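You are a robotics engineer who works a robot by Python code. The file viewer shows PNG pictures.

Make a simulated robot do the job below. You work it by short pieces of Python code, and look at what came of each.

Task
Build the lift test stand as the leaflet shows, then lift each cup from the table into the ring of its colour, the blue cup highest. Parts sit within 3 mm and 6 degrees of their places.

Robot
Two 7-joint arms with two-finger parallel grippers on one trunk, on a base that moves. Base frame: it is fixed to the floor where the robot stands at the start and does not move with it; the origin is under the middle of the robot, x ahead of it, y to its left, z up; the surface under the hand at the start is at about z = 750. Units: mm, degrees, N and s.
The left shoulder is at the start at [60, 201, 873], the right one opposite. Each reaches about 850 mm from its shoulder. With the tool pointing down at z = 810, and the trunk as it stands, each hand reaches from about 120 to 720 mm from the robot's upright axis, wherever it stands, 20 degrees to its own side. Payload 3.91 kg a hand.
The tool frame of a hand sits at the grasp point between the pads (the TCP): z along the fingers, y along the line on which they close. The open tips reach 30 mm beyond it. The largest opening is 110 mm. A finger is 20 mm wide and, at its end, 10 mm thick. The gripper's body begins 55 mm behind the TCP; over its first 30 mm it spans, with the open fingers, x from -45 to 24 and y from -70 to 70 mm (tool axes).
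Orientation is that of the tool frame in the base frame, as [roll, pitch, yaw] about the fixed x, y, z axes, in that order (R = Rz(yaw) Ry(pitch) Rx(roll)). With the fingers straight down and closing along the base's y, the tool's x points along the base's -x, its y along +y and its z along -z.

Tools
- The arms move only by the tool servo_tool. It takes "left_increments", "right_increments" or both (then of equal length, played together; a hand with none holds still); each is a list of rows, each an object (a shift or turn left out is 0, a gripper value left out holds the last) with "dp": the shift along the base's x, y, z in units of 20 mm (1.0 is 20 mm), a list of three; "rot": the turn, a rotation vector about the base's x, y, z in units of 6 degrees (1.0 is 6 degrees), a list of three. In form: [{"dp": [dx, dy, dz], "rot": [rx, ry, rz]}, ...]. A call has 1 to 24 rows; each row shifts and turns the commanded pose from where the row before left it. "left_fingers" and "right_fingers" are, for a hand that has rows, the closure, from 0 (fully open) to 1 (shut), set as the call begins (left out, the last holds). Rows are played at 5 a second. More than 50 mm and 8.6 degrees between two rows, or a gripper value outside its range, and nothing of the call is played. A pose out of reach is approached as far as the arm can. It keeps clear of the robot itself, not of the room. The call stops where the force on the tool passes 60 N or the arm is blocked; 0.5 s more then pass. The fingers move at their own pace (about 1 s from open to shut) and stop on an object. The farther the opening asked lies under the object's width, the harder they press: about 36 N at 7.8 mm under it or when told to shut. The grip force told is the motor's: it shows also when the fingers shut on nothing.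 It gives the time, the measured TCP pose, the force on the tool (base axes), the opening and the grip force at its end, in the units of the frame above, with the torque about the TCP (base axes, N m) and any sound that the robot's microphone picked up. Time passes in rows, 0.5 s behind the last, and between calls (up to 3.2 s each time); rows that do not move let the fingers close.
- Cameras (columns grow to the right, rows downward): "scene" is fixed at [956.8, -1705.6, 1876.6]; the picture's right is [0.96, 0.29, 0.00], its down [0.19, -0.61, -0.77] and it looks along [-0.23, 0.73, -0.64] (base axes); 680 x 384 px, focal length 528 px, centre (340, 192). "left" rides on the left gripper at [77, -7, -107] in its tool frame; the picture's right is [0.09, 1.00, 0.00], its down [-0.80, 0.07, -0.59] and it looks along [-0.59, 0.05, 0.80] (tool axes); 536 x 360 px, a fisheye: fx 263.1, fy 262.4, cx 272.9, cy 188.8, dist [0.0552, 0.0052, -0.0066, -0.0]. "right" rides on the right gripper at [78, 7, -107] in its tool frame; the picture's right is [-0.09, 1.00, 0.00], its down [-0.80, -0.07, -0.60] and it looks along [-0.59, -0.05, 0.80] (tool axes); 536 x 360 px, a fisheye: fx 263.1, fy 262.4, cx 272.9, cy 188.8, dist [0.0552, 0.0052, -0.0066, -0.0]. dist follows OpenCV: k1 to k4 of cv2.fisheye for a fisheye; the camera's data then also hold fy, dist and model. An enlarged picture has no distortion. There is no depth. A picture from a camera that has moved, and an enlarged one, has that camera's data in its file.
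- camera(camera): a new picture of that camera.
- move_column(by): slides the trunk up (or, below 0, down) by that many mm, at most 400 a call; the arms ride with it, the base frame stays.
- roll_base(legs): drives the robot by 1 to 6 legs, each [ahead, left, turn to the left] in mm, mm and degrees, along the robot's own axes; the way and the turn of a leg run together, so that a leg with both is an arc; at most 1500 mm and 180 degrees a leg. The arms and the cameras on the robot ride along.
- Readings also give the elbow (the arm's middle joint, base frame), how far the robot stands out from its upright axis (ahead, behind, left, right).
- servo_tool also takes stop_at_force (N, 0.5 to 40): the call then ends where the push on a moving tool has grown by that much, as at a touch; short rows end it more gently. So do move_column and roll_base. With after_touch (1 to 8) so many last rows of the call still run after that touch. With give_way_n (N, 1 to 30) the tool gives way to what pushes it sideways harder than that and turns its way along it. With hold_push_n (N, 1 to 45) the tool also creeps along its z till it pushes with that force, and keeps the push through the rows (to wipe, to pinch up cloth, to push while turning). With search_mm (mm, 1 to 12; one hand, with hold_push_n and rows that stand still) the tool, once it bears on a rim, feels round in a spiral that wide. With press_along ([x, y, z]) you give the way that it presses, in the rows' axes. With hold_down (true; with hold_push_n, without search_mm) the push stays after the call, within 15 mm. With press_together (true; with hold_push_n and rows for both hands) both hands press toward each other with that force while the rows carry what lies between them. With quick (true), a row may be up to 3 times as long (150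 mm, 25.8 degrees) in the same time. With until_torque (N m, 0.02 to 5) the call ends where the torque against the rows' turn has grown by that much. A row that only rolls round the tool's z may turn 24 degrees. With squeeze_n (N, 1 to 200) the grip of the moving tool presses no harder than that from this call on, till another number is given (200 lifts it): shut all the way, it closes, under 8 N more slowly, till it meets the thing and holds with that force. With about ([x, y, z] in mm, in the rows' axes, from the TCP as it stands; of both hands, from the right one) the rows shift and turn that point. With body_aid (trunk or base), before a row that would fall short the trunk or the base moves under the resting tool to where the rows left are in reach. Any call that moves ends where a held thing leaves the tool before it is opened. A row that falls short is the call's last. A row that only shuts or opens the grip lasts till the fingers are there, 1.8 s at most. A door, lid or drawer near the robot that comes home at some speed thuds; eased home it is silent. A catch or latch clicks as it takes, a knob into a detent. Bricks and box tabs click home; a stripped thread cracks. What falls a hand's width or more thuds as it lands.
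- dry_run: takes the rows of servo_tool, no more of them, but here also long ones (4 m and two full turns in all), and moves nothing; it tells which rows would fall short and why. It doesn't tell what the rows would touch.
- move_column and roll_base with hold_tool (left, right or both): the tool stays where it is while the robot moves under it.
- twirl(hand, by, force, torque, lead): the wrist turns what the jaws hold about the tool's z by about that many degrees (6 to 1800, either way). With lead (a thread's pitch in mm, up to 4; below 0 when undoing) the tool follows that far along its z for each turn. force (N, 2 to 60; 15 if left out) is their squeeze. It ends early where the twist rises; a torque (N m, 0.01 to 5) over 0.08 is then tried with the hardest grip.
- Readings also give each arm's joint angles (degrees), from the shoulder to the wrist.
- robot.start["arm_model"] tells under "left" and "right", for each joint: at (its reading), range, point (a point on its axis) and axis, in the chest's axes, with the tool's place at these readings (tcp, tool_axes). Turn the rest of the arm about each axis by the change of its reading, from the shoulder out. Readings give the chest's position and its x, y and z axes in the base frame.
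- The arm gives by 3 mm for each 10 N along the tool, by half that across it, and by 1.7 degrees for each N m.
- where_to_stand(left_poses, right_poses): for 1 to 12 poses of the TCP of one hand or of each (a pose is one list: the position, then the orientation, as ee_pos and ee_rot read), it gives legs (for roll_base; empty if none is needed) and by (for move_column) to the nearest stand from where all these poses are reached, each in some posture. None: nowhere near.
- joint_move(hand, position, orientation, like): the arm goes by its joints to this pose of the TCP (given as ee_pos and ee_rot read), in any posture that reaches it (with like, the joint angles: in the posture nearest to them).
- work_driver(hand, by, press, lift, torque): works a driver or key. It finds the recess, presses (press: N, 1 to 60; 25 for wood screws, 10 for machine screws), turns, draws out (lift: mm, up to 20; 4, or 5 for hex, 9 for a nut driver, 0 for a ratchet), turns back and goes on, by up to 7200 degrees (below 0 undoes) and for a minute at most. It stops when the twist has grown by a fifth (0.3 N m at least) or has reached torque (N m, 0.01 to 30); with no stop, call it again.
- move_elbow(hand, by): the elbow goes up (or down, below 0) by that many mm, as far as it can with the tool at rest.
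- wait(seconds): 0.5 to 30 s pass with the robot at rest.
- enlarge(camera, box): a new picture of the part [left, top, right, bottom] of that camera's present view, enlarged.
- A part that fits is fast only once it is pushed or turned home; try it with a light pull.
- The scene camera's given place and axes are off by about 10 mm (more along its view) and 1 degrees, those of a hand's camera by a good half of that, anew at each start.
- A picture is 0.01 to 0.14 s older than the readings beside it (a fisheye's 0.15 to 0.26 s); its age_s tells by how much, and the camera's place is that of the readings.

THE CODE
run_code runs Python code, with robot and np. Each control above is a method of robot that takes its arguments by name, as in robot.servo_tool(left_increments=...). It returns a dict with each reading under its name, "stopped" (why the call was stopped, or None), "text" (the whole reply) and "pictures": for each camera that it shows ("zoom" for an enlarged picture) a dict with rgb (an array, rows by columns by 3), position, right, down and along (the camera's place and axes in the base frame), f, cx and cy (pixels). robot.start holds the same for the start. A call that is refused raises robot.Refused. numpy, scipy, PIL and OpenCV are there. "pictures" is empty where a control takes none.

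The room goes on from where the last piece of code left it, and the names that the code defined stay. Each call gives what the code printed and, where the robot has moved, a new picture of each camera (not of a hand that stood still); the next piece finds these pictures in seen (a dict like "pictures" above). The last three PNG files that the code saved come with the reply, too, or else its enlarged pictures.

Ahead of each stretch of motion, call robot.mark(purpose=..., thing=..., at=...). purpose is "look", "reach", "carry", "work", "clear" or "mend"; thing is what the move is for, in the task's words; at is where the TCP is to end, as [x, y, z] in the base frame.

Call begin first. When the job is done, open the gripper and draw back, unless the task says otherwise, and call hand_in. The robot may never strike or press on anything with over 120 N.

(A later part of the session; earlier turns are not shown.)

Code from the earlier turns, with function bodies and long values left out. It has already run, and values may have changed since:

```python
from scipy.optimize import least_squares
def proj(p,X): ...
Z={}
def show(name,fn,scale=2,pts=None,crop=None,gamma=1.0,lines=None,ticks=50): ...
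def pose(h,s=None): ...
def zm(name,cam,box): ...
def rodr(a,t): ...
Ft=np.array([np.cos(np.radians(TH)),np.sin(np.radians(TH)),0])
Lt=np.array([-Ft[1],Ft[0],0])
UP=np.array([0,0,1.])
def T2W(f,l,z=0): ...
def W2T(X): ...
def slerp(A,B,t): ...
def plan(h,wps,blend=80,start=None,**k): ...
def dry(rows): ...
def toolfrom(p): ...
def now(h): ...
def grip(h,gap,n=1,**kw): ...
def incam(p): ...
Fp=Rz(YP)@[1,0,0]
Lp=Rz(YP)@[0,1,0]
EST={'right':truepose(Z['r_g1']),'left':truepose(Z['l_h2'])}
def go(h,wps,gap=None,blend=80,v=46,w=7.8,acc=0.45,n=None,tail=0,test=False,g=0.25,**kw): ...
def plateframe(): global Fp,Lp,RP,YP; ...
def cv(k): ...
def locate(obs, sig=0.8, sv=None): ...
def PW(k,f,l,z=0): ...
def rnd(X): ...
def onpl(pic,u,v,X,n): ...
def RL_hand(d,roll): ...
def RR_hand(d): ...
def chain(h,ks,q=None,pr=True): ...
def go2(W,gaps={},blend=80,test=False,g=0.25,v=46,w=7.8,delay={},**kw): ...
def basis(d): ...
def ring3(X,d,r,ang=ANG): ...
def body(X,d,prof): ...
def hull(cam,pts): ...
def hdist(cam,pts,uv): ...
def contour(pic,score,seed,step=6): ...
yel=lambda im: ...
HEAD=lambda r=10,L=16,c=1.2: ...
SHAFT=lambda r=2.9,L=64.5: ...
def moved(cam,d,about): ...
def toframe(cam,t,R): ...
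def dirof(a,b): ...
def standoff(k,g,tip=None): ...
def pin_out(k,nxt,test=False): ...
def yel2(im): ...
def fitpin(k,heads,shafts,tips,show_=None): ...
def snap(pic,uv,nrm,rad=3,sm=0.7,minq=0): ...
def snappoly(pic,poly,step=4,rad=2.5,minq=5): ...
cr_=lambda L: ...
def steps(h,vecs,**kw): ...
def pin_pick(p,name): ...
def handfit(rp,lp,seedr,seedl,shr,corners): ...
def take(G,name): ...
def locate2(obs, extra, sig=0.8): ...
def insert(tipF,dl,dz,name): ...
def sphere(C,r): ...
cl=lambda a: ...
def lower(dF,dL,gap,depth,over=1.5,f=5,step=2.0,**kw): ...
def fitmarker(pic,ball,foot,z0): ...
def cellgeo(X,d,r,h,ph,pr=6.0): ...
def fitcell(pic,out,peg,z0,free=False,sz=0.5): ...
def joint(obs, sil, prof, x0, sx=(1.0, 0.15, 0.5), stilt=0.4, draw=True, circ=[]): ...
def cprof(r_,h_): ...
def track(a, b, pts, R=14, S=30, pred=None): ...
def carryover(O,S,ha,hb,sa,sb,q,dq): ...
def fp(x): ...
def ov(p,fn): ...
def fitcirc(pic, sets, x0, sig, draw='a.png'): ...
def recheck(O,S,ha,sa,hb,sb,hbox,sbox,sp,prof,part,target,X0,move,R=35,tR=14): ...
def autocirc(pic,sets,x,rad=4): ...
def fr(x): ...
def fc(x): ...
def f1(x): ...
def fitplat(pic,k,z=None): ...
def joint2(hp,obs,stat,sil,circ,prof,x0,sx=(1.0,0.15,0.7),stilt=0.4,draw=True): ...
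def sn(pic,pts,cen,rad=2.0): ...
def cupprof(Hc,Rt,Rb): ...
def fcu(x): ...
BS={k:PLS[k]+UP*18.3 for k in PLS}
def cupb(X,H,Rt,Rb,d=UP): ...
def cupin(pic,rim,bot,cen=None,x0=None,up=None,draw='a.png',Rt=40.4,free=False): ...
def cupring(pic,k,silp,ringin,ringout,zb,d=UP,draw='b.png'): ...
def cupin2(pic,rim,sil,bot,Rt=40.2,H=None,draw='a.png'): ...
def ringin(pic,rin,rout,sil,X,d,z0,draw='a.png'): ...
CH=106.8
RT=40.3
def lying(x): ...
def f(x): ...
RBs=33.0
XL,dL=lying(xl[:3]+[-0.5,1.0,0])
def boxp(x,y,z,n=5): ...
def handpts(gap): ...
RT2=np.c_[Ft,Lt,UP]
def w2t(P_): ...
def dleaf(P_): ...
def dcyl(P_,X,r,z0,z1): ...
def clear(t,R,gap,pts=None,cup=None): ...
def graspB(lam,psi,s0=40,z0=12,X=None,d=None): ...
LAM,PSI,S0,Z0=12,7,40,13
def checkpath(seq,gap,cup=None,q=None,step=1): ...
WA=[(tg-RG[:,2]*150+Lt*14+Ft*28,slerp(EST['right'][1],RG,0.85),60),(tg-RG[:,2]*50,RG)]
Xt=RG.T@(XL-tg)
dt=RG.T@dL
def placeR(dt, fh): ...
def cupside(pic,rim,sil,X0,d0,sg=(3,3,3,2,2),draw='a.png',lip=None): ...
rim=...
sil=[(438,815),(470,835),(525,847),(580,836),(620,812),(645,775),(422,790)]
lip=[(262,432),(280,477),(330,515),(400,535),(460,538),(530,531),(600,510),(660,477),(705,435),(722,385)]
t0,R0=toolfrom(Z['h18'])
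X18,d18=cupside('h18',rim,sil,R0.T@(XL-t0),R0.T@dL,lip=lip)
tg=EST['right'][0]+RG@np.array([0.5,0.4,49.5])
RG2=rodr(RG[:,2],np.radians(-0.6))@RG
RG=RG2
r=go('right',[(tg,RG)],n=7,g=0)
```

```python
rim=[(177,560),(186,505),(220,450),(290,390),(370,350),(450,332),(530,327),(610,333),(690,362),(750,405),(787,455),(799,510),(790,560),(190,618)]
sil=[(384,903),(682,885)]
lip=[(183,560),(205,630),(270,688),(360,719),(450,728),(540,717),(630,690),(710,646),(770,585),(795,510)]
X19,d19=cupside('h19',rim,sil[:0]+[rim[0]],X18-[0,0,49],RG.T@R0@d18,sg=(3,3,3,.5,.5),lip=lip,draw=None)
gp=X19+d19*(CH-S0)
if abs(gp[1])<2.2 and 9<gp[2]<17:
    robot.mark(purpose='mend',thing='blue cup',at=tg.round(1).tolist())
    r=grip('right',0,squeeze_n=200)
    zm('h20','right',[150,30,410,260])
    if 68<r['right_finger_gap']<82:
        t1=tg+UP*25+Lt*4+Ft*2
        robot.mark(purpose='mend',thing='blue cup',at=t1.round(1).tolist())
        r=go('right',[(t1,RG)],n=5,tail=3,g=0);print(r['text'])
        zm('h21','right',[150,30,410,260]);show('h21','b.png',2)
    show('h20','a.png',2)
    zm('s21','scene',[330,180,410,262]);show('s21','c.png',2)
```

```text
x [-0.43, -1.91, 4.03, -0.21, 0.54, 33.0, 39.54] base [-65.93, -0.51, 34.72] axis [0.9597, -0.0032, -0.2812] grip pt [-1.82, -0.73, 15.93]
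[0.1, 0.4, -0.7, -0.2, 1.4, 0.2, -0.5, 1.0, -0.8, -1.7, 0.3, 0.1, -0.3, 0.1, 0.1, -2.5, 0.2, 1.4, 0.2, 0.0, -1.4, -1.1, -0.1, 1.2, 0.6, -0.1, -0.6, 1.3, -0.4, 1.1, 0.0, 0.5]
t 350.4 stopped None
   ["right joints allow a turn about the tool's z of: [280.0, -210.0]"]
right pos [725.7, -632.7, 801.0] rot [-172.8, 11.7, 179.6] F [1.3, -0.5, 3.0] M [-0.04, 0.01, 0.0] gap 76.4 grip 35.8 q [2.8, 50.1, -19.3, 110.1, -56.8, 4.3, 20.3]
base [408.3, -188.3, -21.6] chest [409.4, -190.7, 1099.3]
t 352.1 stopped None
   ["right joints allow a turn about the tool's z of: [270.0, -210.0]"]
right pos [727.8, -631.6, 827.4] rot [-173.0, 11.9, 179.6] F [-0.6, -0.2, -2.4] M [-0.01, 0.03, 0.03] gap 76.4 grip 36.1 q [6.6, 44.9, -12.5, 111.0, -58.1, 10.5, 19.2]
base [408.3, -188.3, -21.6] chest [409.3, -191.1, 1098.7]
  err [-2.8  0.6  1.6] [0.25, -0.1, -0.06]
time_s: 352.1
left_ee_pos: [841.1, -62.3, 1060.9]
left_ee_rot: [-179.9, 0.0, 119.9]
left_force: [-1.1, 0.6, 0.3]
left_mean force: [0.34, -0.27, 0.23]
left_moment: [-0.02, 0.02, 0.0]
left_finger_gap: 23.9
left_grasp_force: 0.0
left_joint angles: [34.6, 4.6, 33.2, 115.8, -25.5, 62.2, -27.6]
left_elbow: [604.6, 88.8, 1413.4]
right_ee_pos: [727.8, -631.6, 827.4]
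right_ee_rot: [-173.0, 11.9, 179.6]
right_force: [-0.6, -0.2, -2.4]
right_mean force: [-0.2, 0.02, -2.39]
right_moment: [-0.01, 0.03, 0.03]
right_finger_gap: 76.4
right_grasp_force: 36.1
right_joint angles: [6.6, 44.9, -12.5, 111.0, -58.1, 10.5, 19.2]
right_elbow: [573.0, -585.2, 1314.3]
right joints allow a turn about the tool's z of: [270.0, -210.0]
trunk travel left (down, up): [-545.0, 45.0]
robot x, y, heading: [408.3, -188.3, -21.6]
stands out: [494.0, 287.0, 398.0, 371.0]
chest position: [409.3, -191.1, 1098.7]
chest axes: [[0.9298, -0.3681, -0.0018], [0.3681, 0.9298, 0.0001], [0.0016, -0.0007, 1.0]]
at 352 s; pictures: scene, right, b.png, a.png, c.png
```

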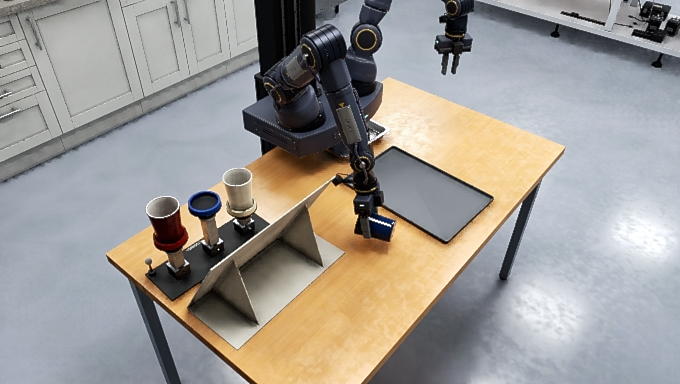

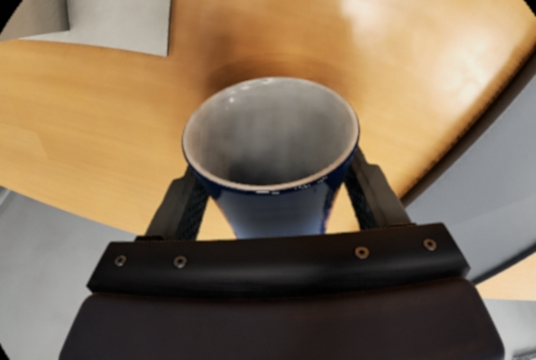

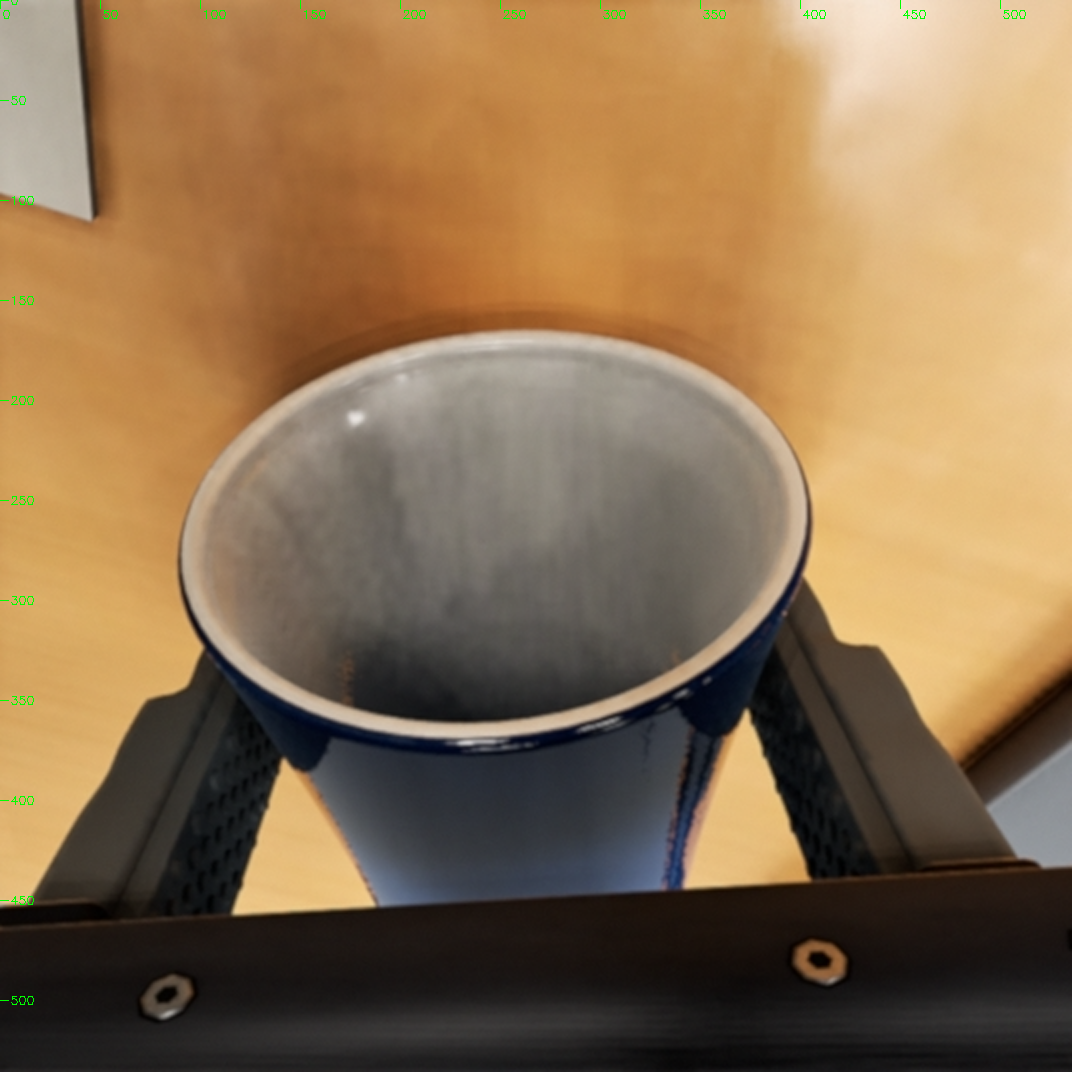

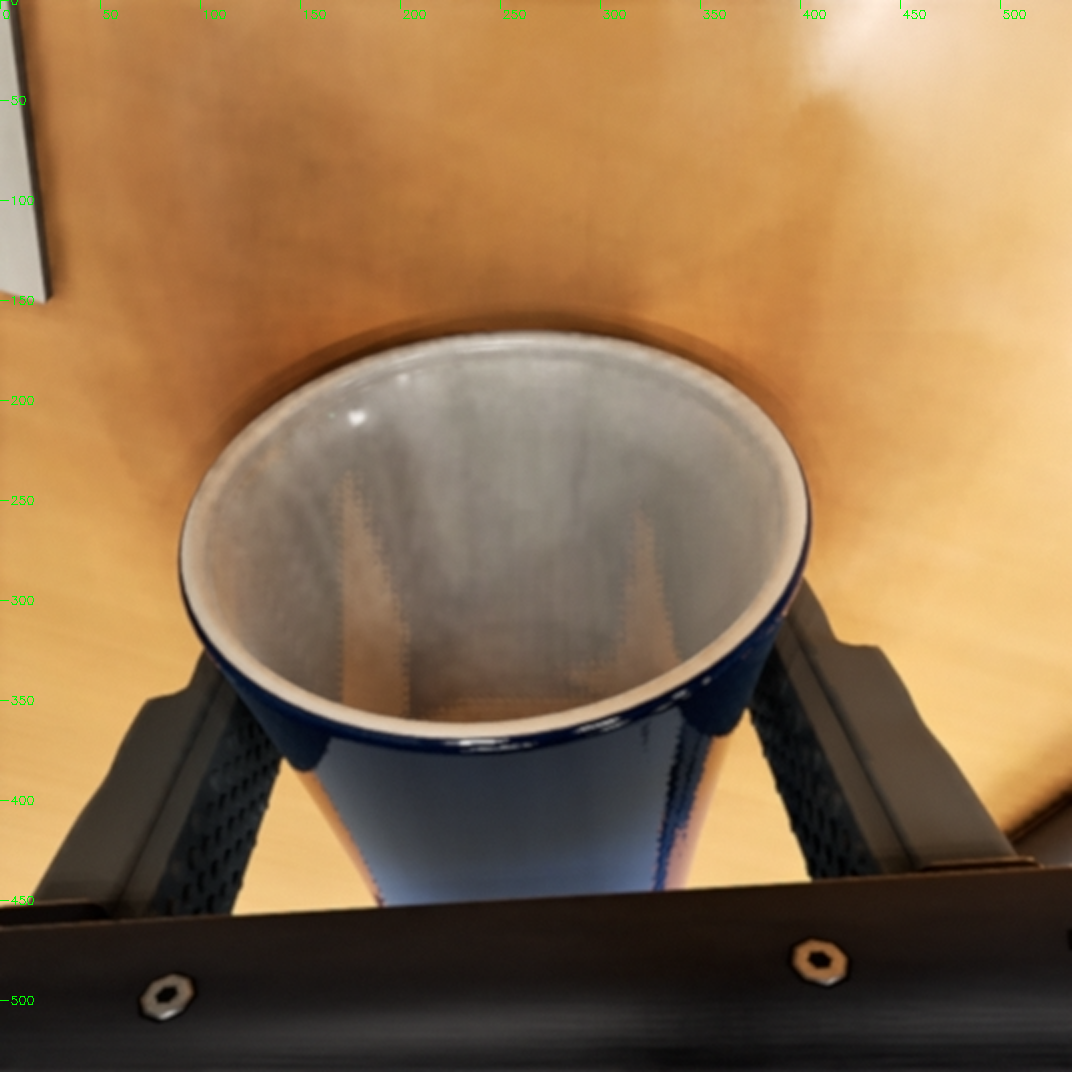

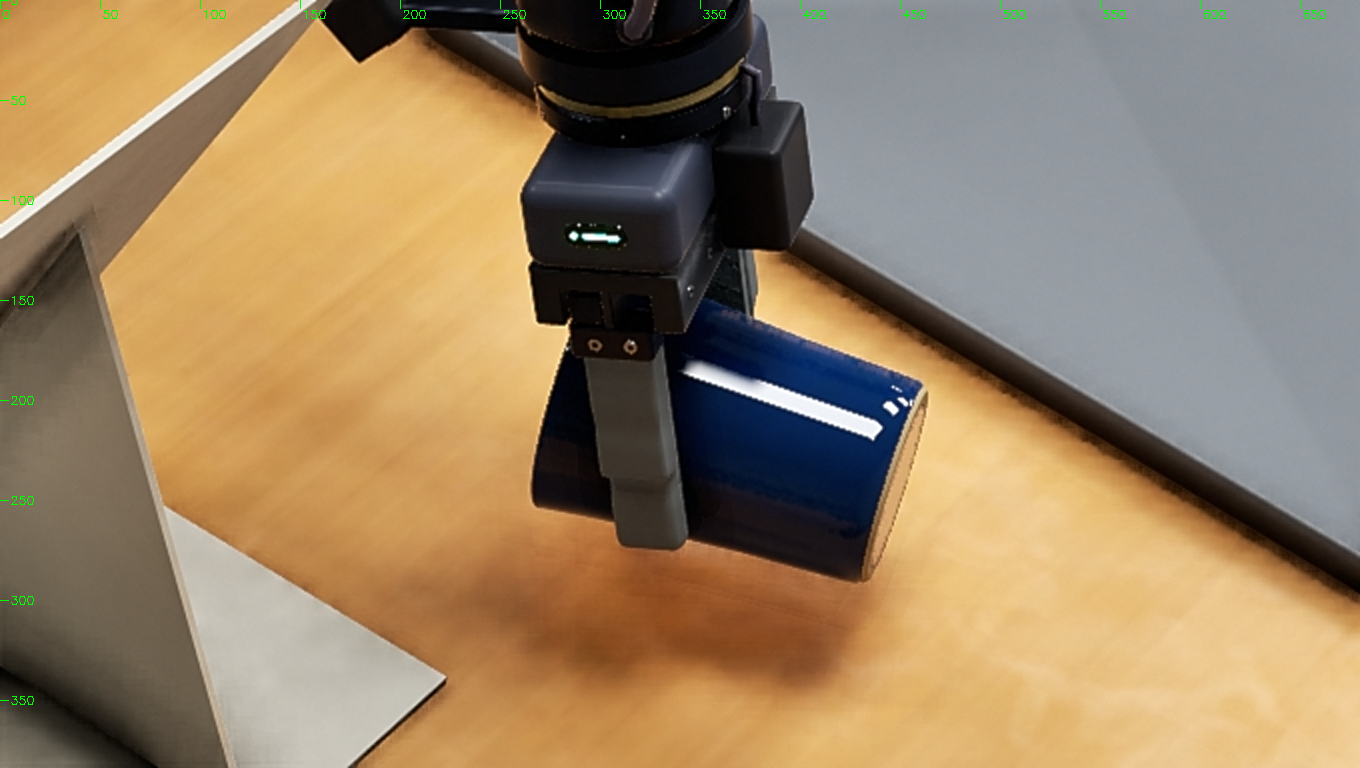

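```python
rim=[(178,565),(187,508),(221,453),(292,392),(372,353),(452,335),(535,330),(615,336),(697,364),(760,409),(800,462),(812,515),(803,568),(192,625)]
lip=[(184,565),(206,637),(272,697),(364,730),(455,739),(548,728),(640,700),(722,654),(782,592),(807,515)]
Xh,dh=cupside('h21',rim,[rim[0]],X19,d19,sg=(3,3,3,1.0,1.0),lip=lip)
t,R=pose('right');cs=cv('s21')
show('s21','b.png',2,lines=[cl(hull(cs,cupb(t+R@Xh,CH,RT,32.6,R@dh)[0])[1])])
RQ=placeR(dh,-138);hv=BS['M']-1.4*Fp+UP*21-RQ@Xh
cupP=cupb(Xh,CH,RT,RBs,dh)[0][::5]
t,R=EST['right']
WC1=[(tg+UP*150+Lt*24+Ft*14,RG,70),(T2W(915,-312,1095),slerp(RG,RQ,0.2))]
rows1,seq1=plan('right',WC1,80,start=EST['right'],v=28,w=6,acc=0.25);q=checkpath(seq1,77,cup=cupP,step=2)
WC2=[(T2W(850,-385,1132),slerp(RG,RQ,0.38),60),(T2W(720,-530,1128),slerp(RG,RQ,0.72),80),(hv+UP*62,RQ,40),(hv,RQ)]
rows2,seq2=plan('right',WC2,80,start=seq1[-1],v=28,w=6,acc=0.25);q=checkpath(seq2,77,cup=cupP,q=q,step=2)
print(len(rows1),len(rows2));dry({'right':rows1+rows2})
```

```text
x [0.19, 0.87, -2.31, 0.08, 0.16, 33.0, 39.52] base [-65.82, 0.21, 32.12] axis [0.9604, -0.0018, -0.2785] grip pt [-1.67, 0.09, 13.52]
[-0.2, 0.8, -0.1, 0.5, 1.4, 0.0, -0.9, 0.4, -0.7, -2.0, 0.5, 0.5, 0.0, -0.6, -0.1, -2.6, 0.2, 1.7, 0.9, 0.4, -1.1, -1.3, -0.6, 0.6, 0.3, 0.1, 0.3, -0.8, 0.1, 0.2, 0.0, 0.4]
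0 [916, -309, 829] e0 [7, 45, -11, 110, -58, 12, 19] elb [749, -328, 1315] {'forearm': 47, 'leaf': 36, 'cream': 204, 'red': 399, 'ringM': 293, 'table': 41, 'cup': 127}
2 [918, -305, 856] e0 [9, 41, -7, 111, -55, 17, 15] elb [730, -337, 1330] {'forearm': 59, 'leaf': 39, 'cream': 209, 'red': 404, 'ringM': 299, 'table': 68, 'cup': 120}
4 [923, -297, 906] e0 [11, 34, 1, 110, -49, 26, 10] elb [696, -347, 1354] {'forearm': 92, 'leaf': 49, 'cream': 224, 'red': 413, 'ringM': 313, 'table': 118, 'cup': 107}
6 [924, -295, 960] e0 [11, 28, 6, 108, -43, 38, 3] elb [665, -350, 1373] {'forearm': 137, 'leaf': 64, 'cream': 240, 'red': 422, 'ringM': 328, 'table': 173, 'cup': 89}
8 [922, -299, 1015] e0 [10, 23, 9, 102, -38, 53, -3] elb [643, -347, 1385] {'forearm': 187, 'leaf': 92, 'cream': 267, 'red': 431, 'ringM': 351, 'table': 228, 'cup': 70}
10 [918, -307, 1065] e0 [8, 21, 11, 95, -35, 67, -7] elb [632, -343, 1392] {'forearm': 235, 'leaf': 91, 'cream': 303, 'red': 446, 'ringM': 380, 'table': 278, 'cup': 64}
12 [915, -311, 1092] e0 [7, 21, 11, 91, -35, 75, -9] elb [630, -341, 1393] {'forearm': 259, 'leaf': 100, 'cream': 325, 'red': 457, 'ringM': 399, 'table': 304, 'cup': 74}
13 [915, -312, 1095] e0 [7, 21, 11, 91, -35, 76, -10] elb [630, -340, 1394] {'forearm': 263, 'leaf': 101, 'cream': 328, 'red': 459, 'ringM': 401, 'table': 307, 'cup': 76}
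0 [913, -314, 1096] e0 [7, 21, 11, 91, -35, 76, -10] elb [629, -341, 1394] {'forearm': 263, 'leaf': 99, 'cream': 328, 'red': 458, 'ringM': 398, 'table': 308, 'cup': 75}
2 [896, -334, 1106] e0 [8, 19, 10, 90, -36, 81, -13] elb [620, -342, 1397] {'forearm': 264, 'leaf': 89, 'cream': 309, 'red': 447, 'ringM': 377, 'table': 317, 'cup': 71}
4 [862, -371, 1122] e0 [10, 16, 8, 90, -38, 88, -19] elb [605, -345, 1401] {'forearm': 264, 'leaf': 90, 'cream': 272, 'red': 401, 'ringM': 338, 'table': 333, 'cup': 63}
6 [826, -412, 1130] e0 [12, 14, 6, 92, -42, 93, -26] elb [592, -347, 1404] {'forearm': 253, 'leaf': 93, 'cream': 228, 'red': 350, 'ringM': 296, 'table': 342, 'cup': 39}
8 [788, -454, 1130] e0 [15, 13, 3, 95, -48, 95, -32] elb [582, -350, 1405] {'forearm': 232, 'leaf': 104, 'cream': 187, 'red': 298, 'ringM': 253, 'table': 343, 'cup': 55}
10 [751, -495, 1128] e0 [18, 12, 0, 98, -54, 95, -37] elb [575, -352, 1405] {'forearm': 209, 'leaf': 125, 'cream': 152, 'red': 247, 'ringM': 215, 'table': 344, 'cup': 78}
12 [713, -536, 1123] e0 [22, 11, -3, 101, -62, 94, -41] elb [573, -356, 1404] {'forearm': 182, 'leaf': 128, 'cream': 130, 'red': 198, 'ringM': 177, 'table': 341, 'cup': 90}
14 [675, -575, 1112] e0 [26, 13, -7, 105, -70, 91, -42] elb [577, -362, 1401] {'forearm': 151, 'leaf': 134, 'cream': 122, 'red': 148, 'ringM': 146, 'table': 336, 'cup': 72}
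16 [637, -613, 1099] e0 [31, 15, -12, 107, -79, 87, -41] elb [588, -373, 1392] {'forearm': 122, 'leaf': 130, 'cream': 112, 'red': 99, 'ringM': 130, 'table': 323, 'cup': 66}
18 [614, -636, 1061] e0 [35, 22, -15, 109, -85, 83, -35] elb [616, -394, 1372] {'forearm': 86, 'leaf': 87, 'cream': 68, 'red': 52, 'ringM': 89, 'table': 280, 'cup': 41}
20 [614, -636, 1033] e0 [36, 26, -15, 109, -86, 81, -31] elb [633, -404, 1357] {'forearm': 66, 'leaf': 62, 'cream': 41, 'red': 35, 'ringM': 64, 'table': 252, 'cup': 41}
21 [614, -636, 1030] e0 [36, 27, -15, 109, -86, 81, -31] elb [635, -406, 1355] {'forearm': 64, 'leaf': 59, 'cream': 38, 'red': 34, 'ringM': 61, 'table': 248, 'cup': 41}
14 22
36 rows: every row is in reach
at 352 s; pictures: scene, a.png, b.png
```

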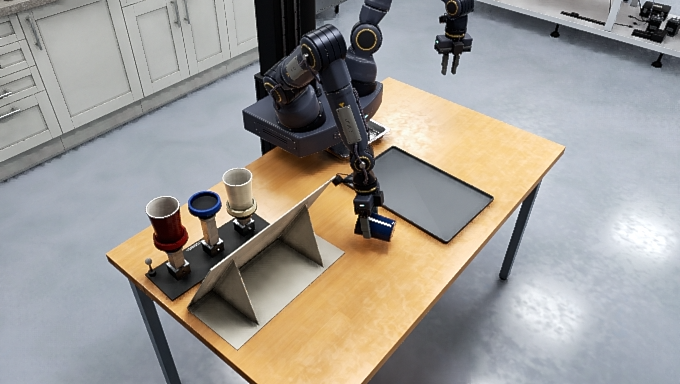

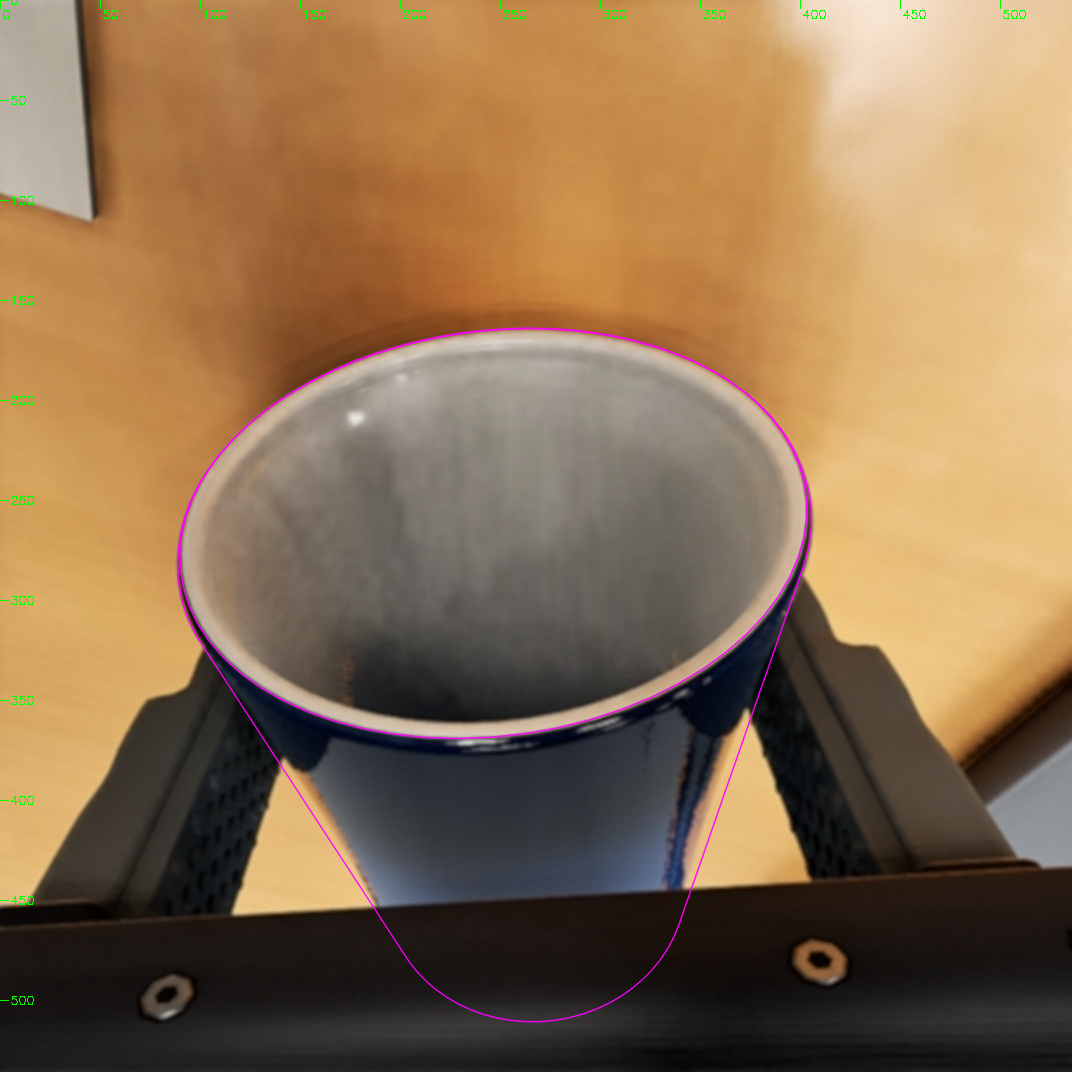

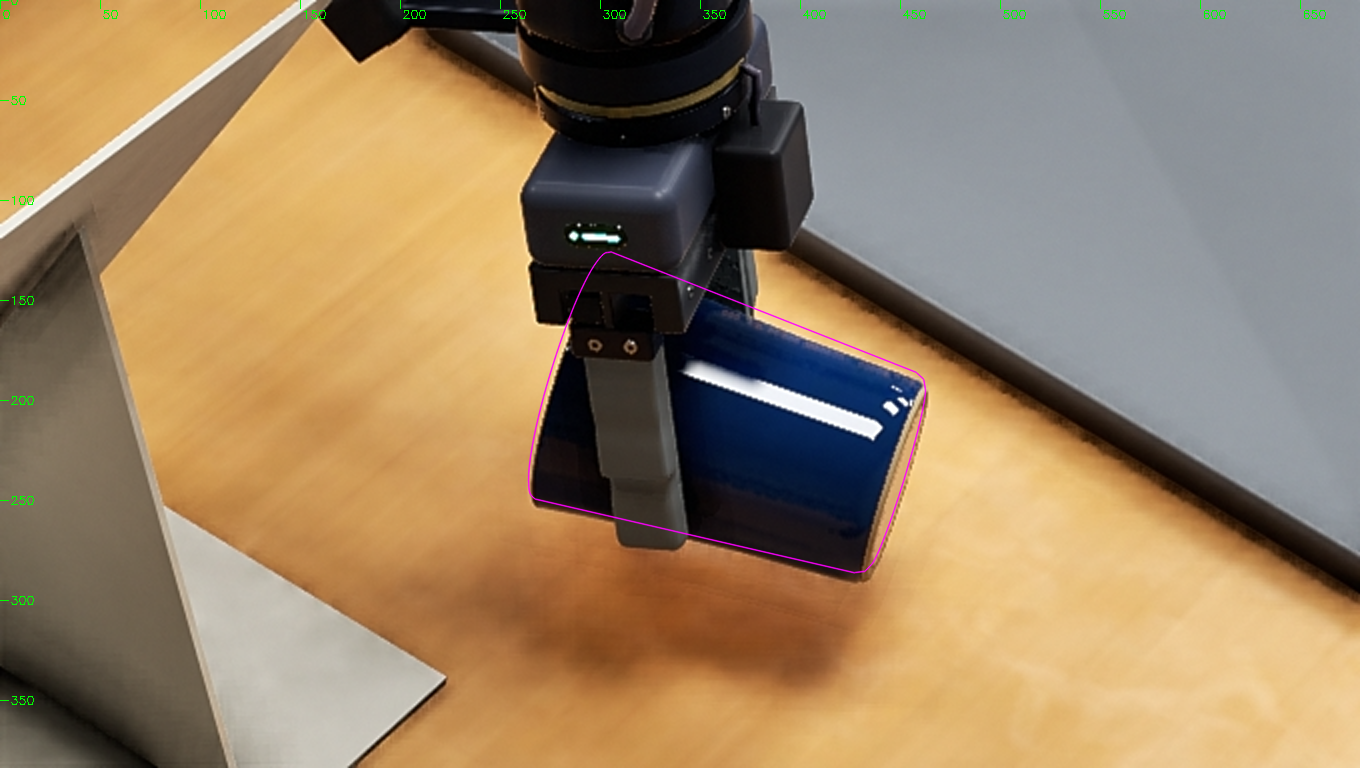

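```python
robot.mark(purpose='mend',thing='blue cup',at=(hv-UP*21).round(1).tolist())
r=go('right',WC1,v=28,w=6,acc=0.25,g=0)
print('elbow',W2T(np.array(r['right_elbow'])).round())
zm('h22','right',[150,30,410,260]);ci=incam(Z['h22'])
show('h22','a.png',2,lines=[cl(proj(ci,ring3(Xh+dh*(CH-0.2),dh,39.5)))])
```

```text
t 355.4 stopped None
   ["right joints allow a turn about the tool's z of: [190.0, -170.0]"]
right pos [728.6, -633.5, 1095.1] rot [-171.7, -5.1, -177.9] F [0.1, -0.2, -2.2] M [-0.01, 0.02, 0.0] gap 76.4 grip 35.9 q [4.7, 19.6, 8.4, 91.8, -33.7, 75.0, -9.7]
base [408.2, -188.3, -21.6] chest [409.1, -191.0, 1098.7]
  err [-0.7  1.1  0.1] [0.24, -0.23, -0.12]
elbow [ 625. -339. 1398.]
at 355 s; pictures: scene, right, a.png
```

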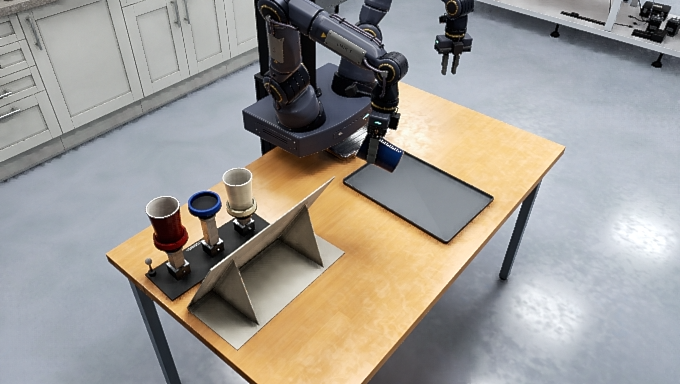

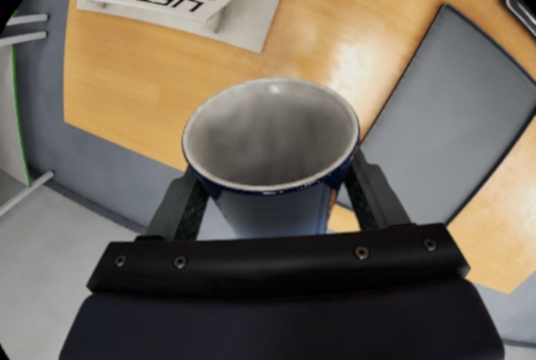

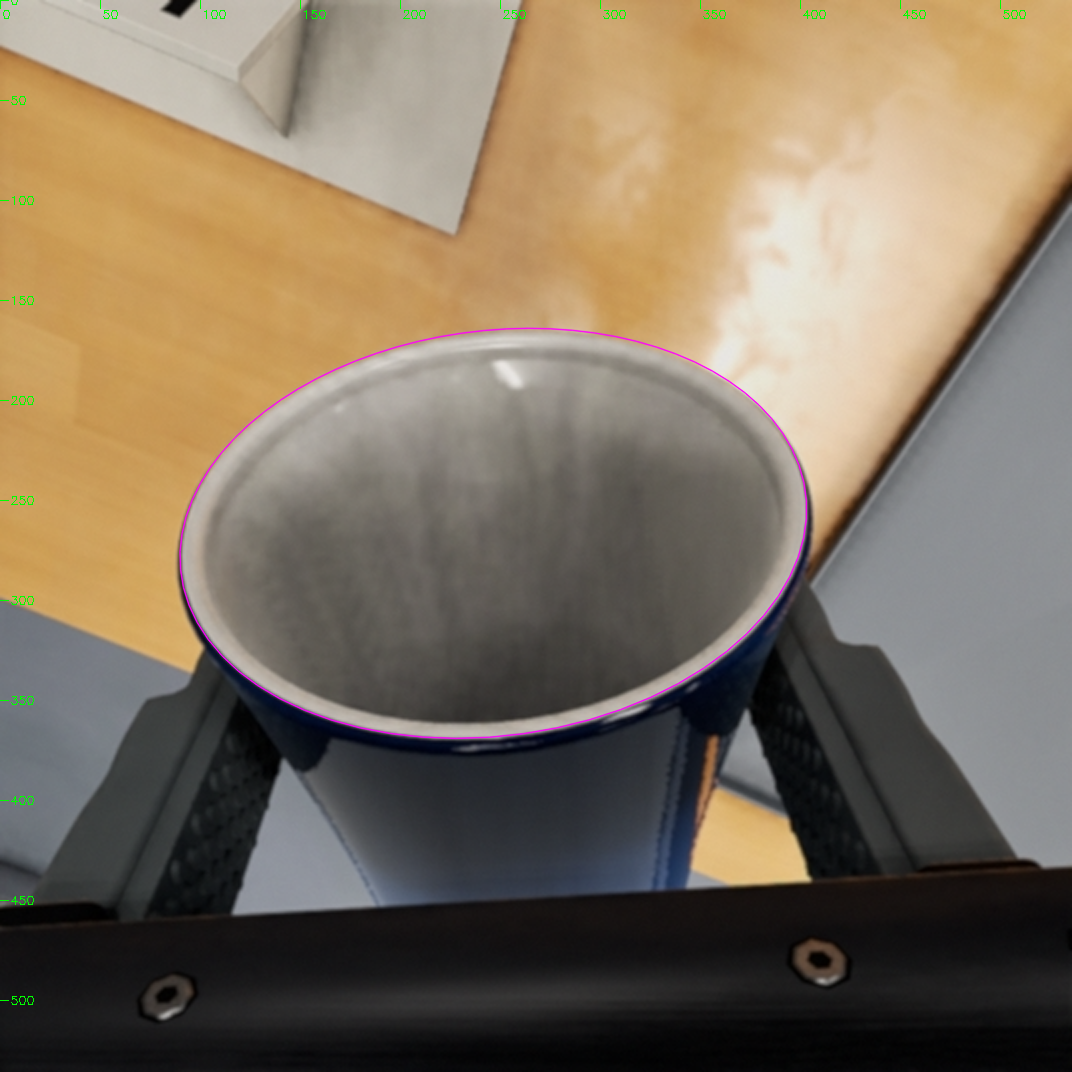

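```python
robot.mark(purpose='carry',thing='blue cup',at=(hv-UP*21).round(1).tolist())
r=go('right',WC2,v=28,w=6,acc=0.25,g=0)
print('elbow',W2T(np.array(r['right_elbow'])).round())
zm('h23','right',[150,30,410,260]);ci=incam(Z['h23'])
show('h23','a.png',2,lines=[cl(proj(ci,ring3(Xh+dh*(CH-0.2),dh,39.5)))])
zm('s23','scene',[166,152,236,228]);show('s23','b.png',2)
```

```text
t 360.6 stopped None
   ["right joints allow a turn about the tool's z of: [200.0, -140.0]"]
right pos [326.5, -818.4, 1030.3] rot [-179.8, -73.6, -160.6] F [0.7, 0.0, -1.7] M [0.02, -0.01, -0.01] gap 76.4 grip 36.2 q [34.8, 25.7, -16.6, 110.1, -85.4, 80.3, -30.2]
base [408.2, -188.3, -21.6] chest [408.5, -191.5, 1100.5]
  err [-1.6  2.4  0.6] [0.12, -0.2, -0.18]
elbow [ 634. -403. 1358.]
at 361 s; pictures: scene, right, a.png, b.png
```

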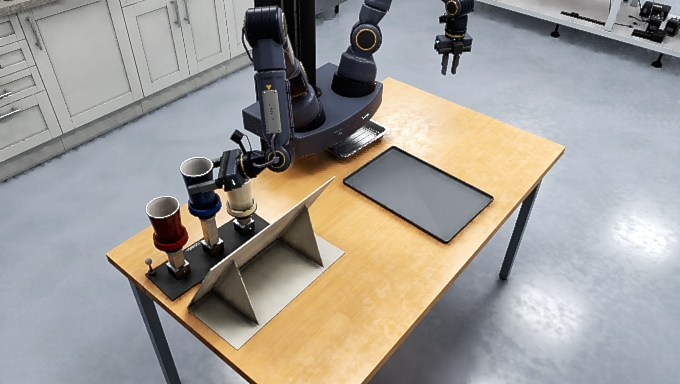

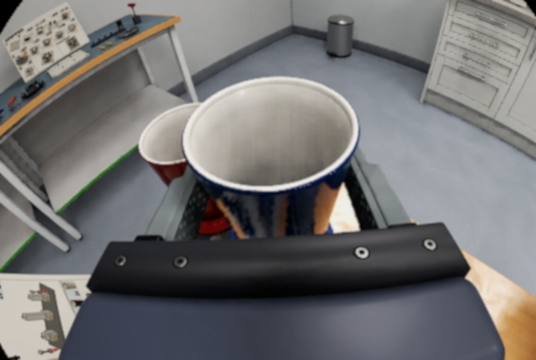

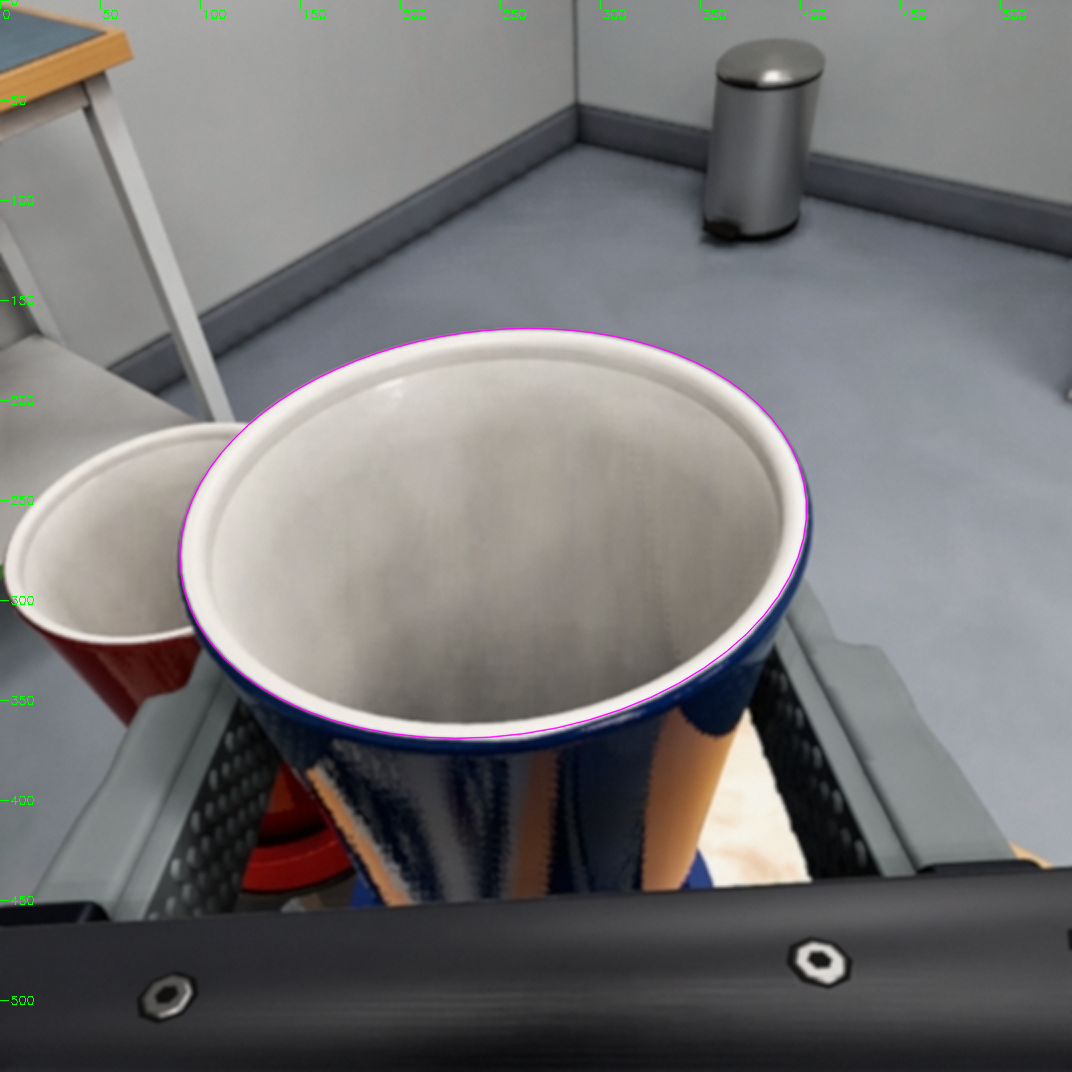

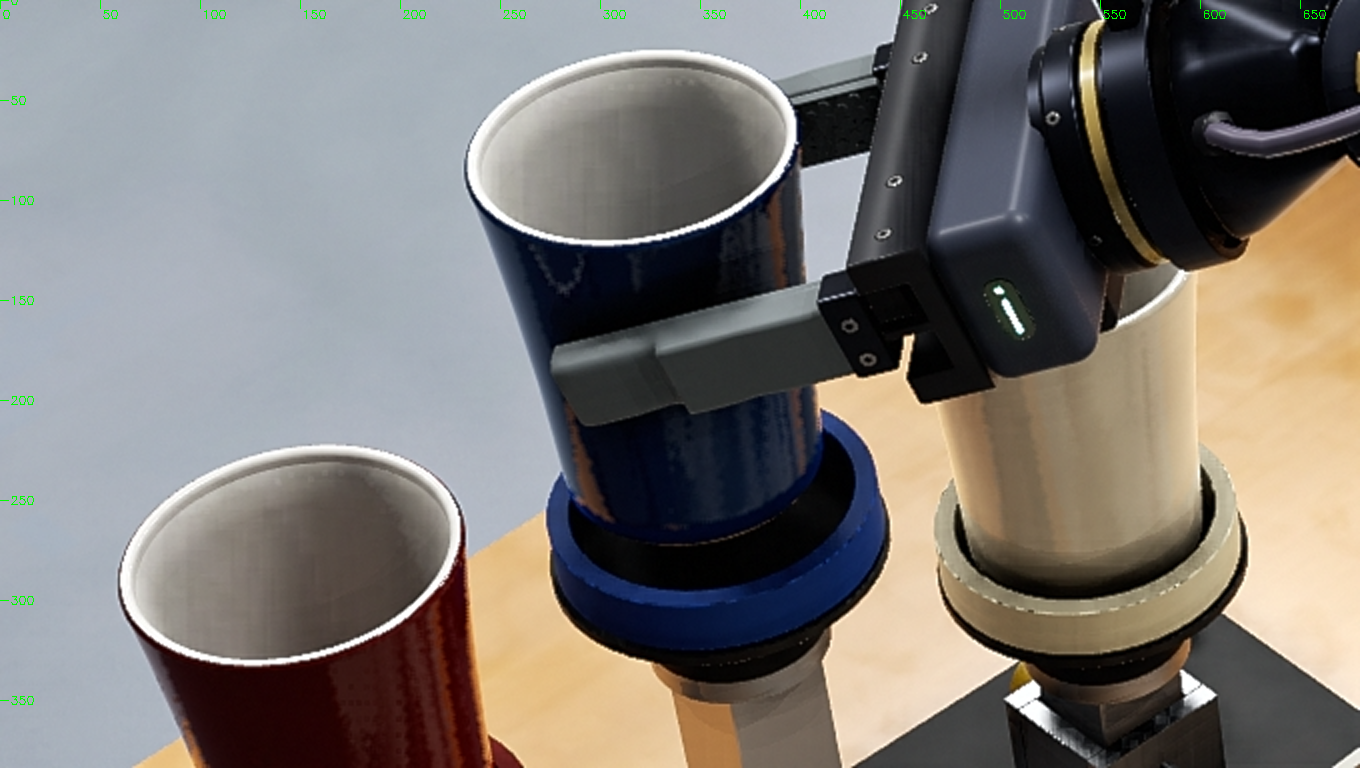

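```python
t,R=pose('right');zb=(t+R@Xh)[2];print(zb,((t+R@Xh-BS['M'])@RP).round(1).tolist(),((R@dh)@RP).round(4).tolist())
t0,R0=toolfrom(Z['h23']);print(((t0+R0@Xh-BS['M'])@RP).round(1).tolist())
silp=[(465,175),(476,132),(520,88),(590,59),(660,50),(720,57),(770,84),(797,125),(823,435),(815,472),(785,507),(735,535),(675,546),(620,537),(585,517),(568,490),(471,205)]
rinM=[(571,520),(584,555),(620,580),(685,590),(750,577),(810,543),(845,502),(853,472),(845,447)]
routM=[(547,522),(551,497),(563,473),(825,412),(855,436),(873,468)]
dv=cupring('s23','M',silp,rinM,routM,zb,d=R@dh)
# same fit of the red cup (known to stand on its platter) in this picture and in the hand picture
cs=cv('s23');redrim=[(118,580),(130,538),(175,490),(250,455),(325,444),(390,451),(440,478),(465,520)]
def f(x): return hdist(cs,cupb(BS['R']+np.r_[x,0],CH,RT,RBs)[1],np.array(redrim)/2)
s=least_squares(f,[0,0]);Xred=BS['R']+np.r_[s.x,0];print('red off',(np.r_[s.x,0]@RP).round(2).tolist(),s.fun.round(1).tolist())
ci=incam(Z['h23']);u=R0.T@UP
rr=[(4,578),(12,540),(50,490),(120,445),(190,424),(235,423)]
rl=[(20,610),(60,635),(120,644),(185,636)]
rb=[(352,905),(355,890),(712,882),(700,853)]
def g(x):
    Xr_=R0.T@(Xred+x[:3]-t0);Xm=R0.T@(BS['M']-1.4*Fp+UP*11.5+x[:3]-t0)
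    return np.r_[hdist(ci,cupb(Xr_,CH,RT,RBs,u)[1],np.array(rr)/2)/.7,hdist(ci,ring3(Xr_+u*(CH-.2),u,39.4),np.array(rl)/2)/.7,hdist(ci,ring3(Xm,u,42.5),np.array(rb)/2)/1.,x[2]/1.5]
s=least_squares(g,[0,0,0.],loss='soft_l1');print('world shift seen by hand',(s.x@RP).round(2).tolist(),s.fun.round(1).tolist())
print('cup-ring by hand',((t0+R0@Xh-(BS['M']-1.4*Fp+s.x))@RP).round(2).tolist())
print('lag',((t-EST['right'][0])@RP).round(1).tolist(),((t0-EST['right'][0])@RP).round(1).tolist())
```

```text
958.086030351332 [-3.8, 1.7, 21.6] [-0.0023, -0.0034, 1.0]
[-4.4, 0.4, 20.9]
ring off (F,L) [-1.27, 1.01, 0.0] cup off [-3.07, -0.68, 0.0] cup-ring [-1.8, -1.69, 0.0] [0.26, -0.14, 33.12]
[-0.6, -0.5, 0.1, -0.3, -0.2, 0.3, -0.8, 0.4, 0.8, 0.0, -1.5, -0.7, -0.1, -0.0, 1.1, -0.1, 0.6, -0.8, 1.0, 1.0, -0.5, -3.1, -5.4, -3.0, 1.1, 3.1, -1.2, -1.8, -1.9, -1.2, -2.2, -1.5, 0.5, -0.3, 0.1]
red off [-2.65, 1.72, 0.0] [1.1, 0.8, 0.4, -0.4, -0.9, -0.1, 0.6, 1.6]
world shift seen by hand [0.44, 1.51, 0.69] [0.5, -0.5, -0.7, 0.4, 1.3, 0.4, 0.5, -0.2, -0.4, 0.5, -0.9, -0.4, -0.8, -0.5, 0.5]
cup-ring by hand [-3.4, -1.14, 20.23]
lag [-2.5, 1.5, 0.6] [-3.2, 0.1, -0.0]
at 361 s; pictures: b.png
```

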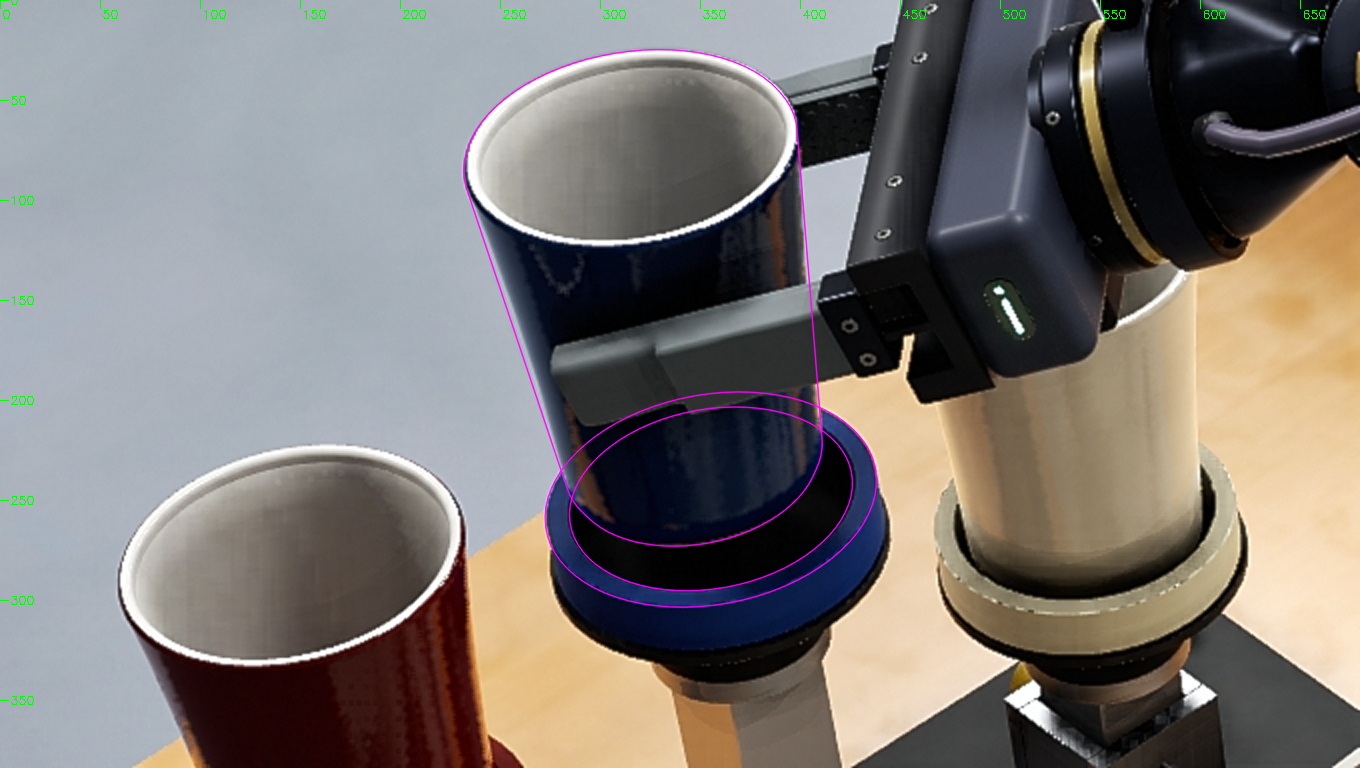

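```python
robot.mark(purpose='carry',thing='blue cup',at=(hv-UP*21+1.3*Fp+1.8*Lp).round(1).tolist())
t1=EST['right'][0]+1.3*Fp+1.8*Lp-UP*7
r=go('right',[(t1,RQ)],n=3,g=0,stop_at_force=4)
zm('s24','scene',[166,152,236,228]);show('s24','b.png',2)
zm('h24','right',[150,30,410,260]);show('h24','a.png',2)
```

```text
t 361.6 stopped None
   ["right joints allow a turn about the tool's z of: [200.0, -140.0]"]
right pos [328.8, -816.6, 1021.3] rot [-179.9, -73.6, -160.5] F [0.6, 0.4, -2.1] M [0.02, -0.02, -0.01] gap 76.4 grip 35.6 q [34.8, 27.0, -16.6, 110.0, -85.2, 80.2, -29.1]
base [408.3, -188.3, -21.6] chest [408.6, -191.6, 1100.5]
  err [-1.3  3.1 -1.4] [0.15, -0.19, -0.17]
at 362 s; pictures: scene, right, b.png, a.png
```

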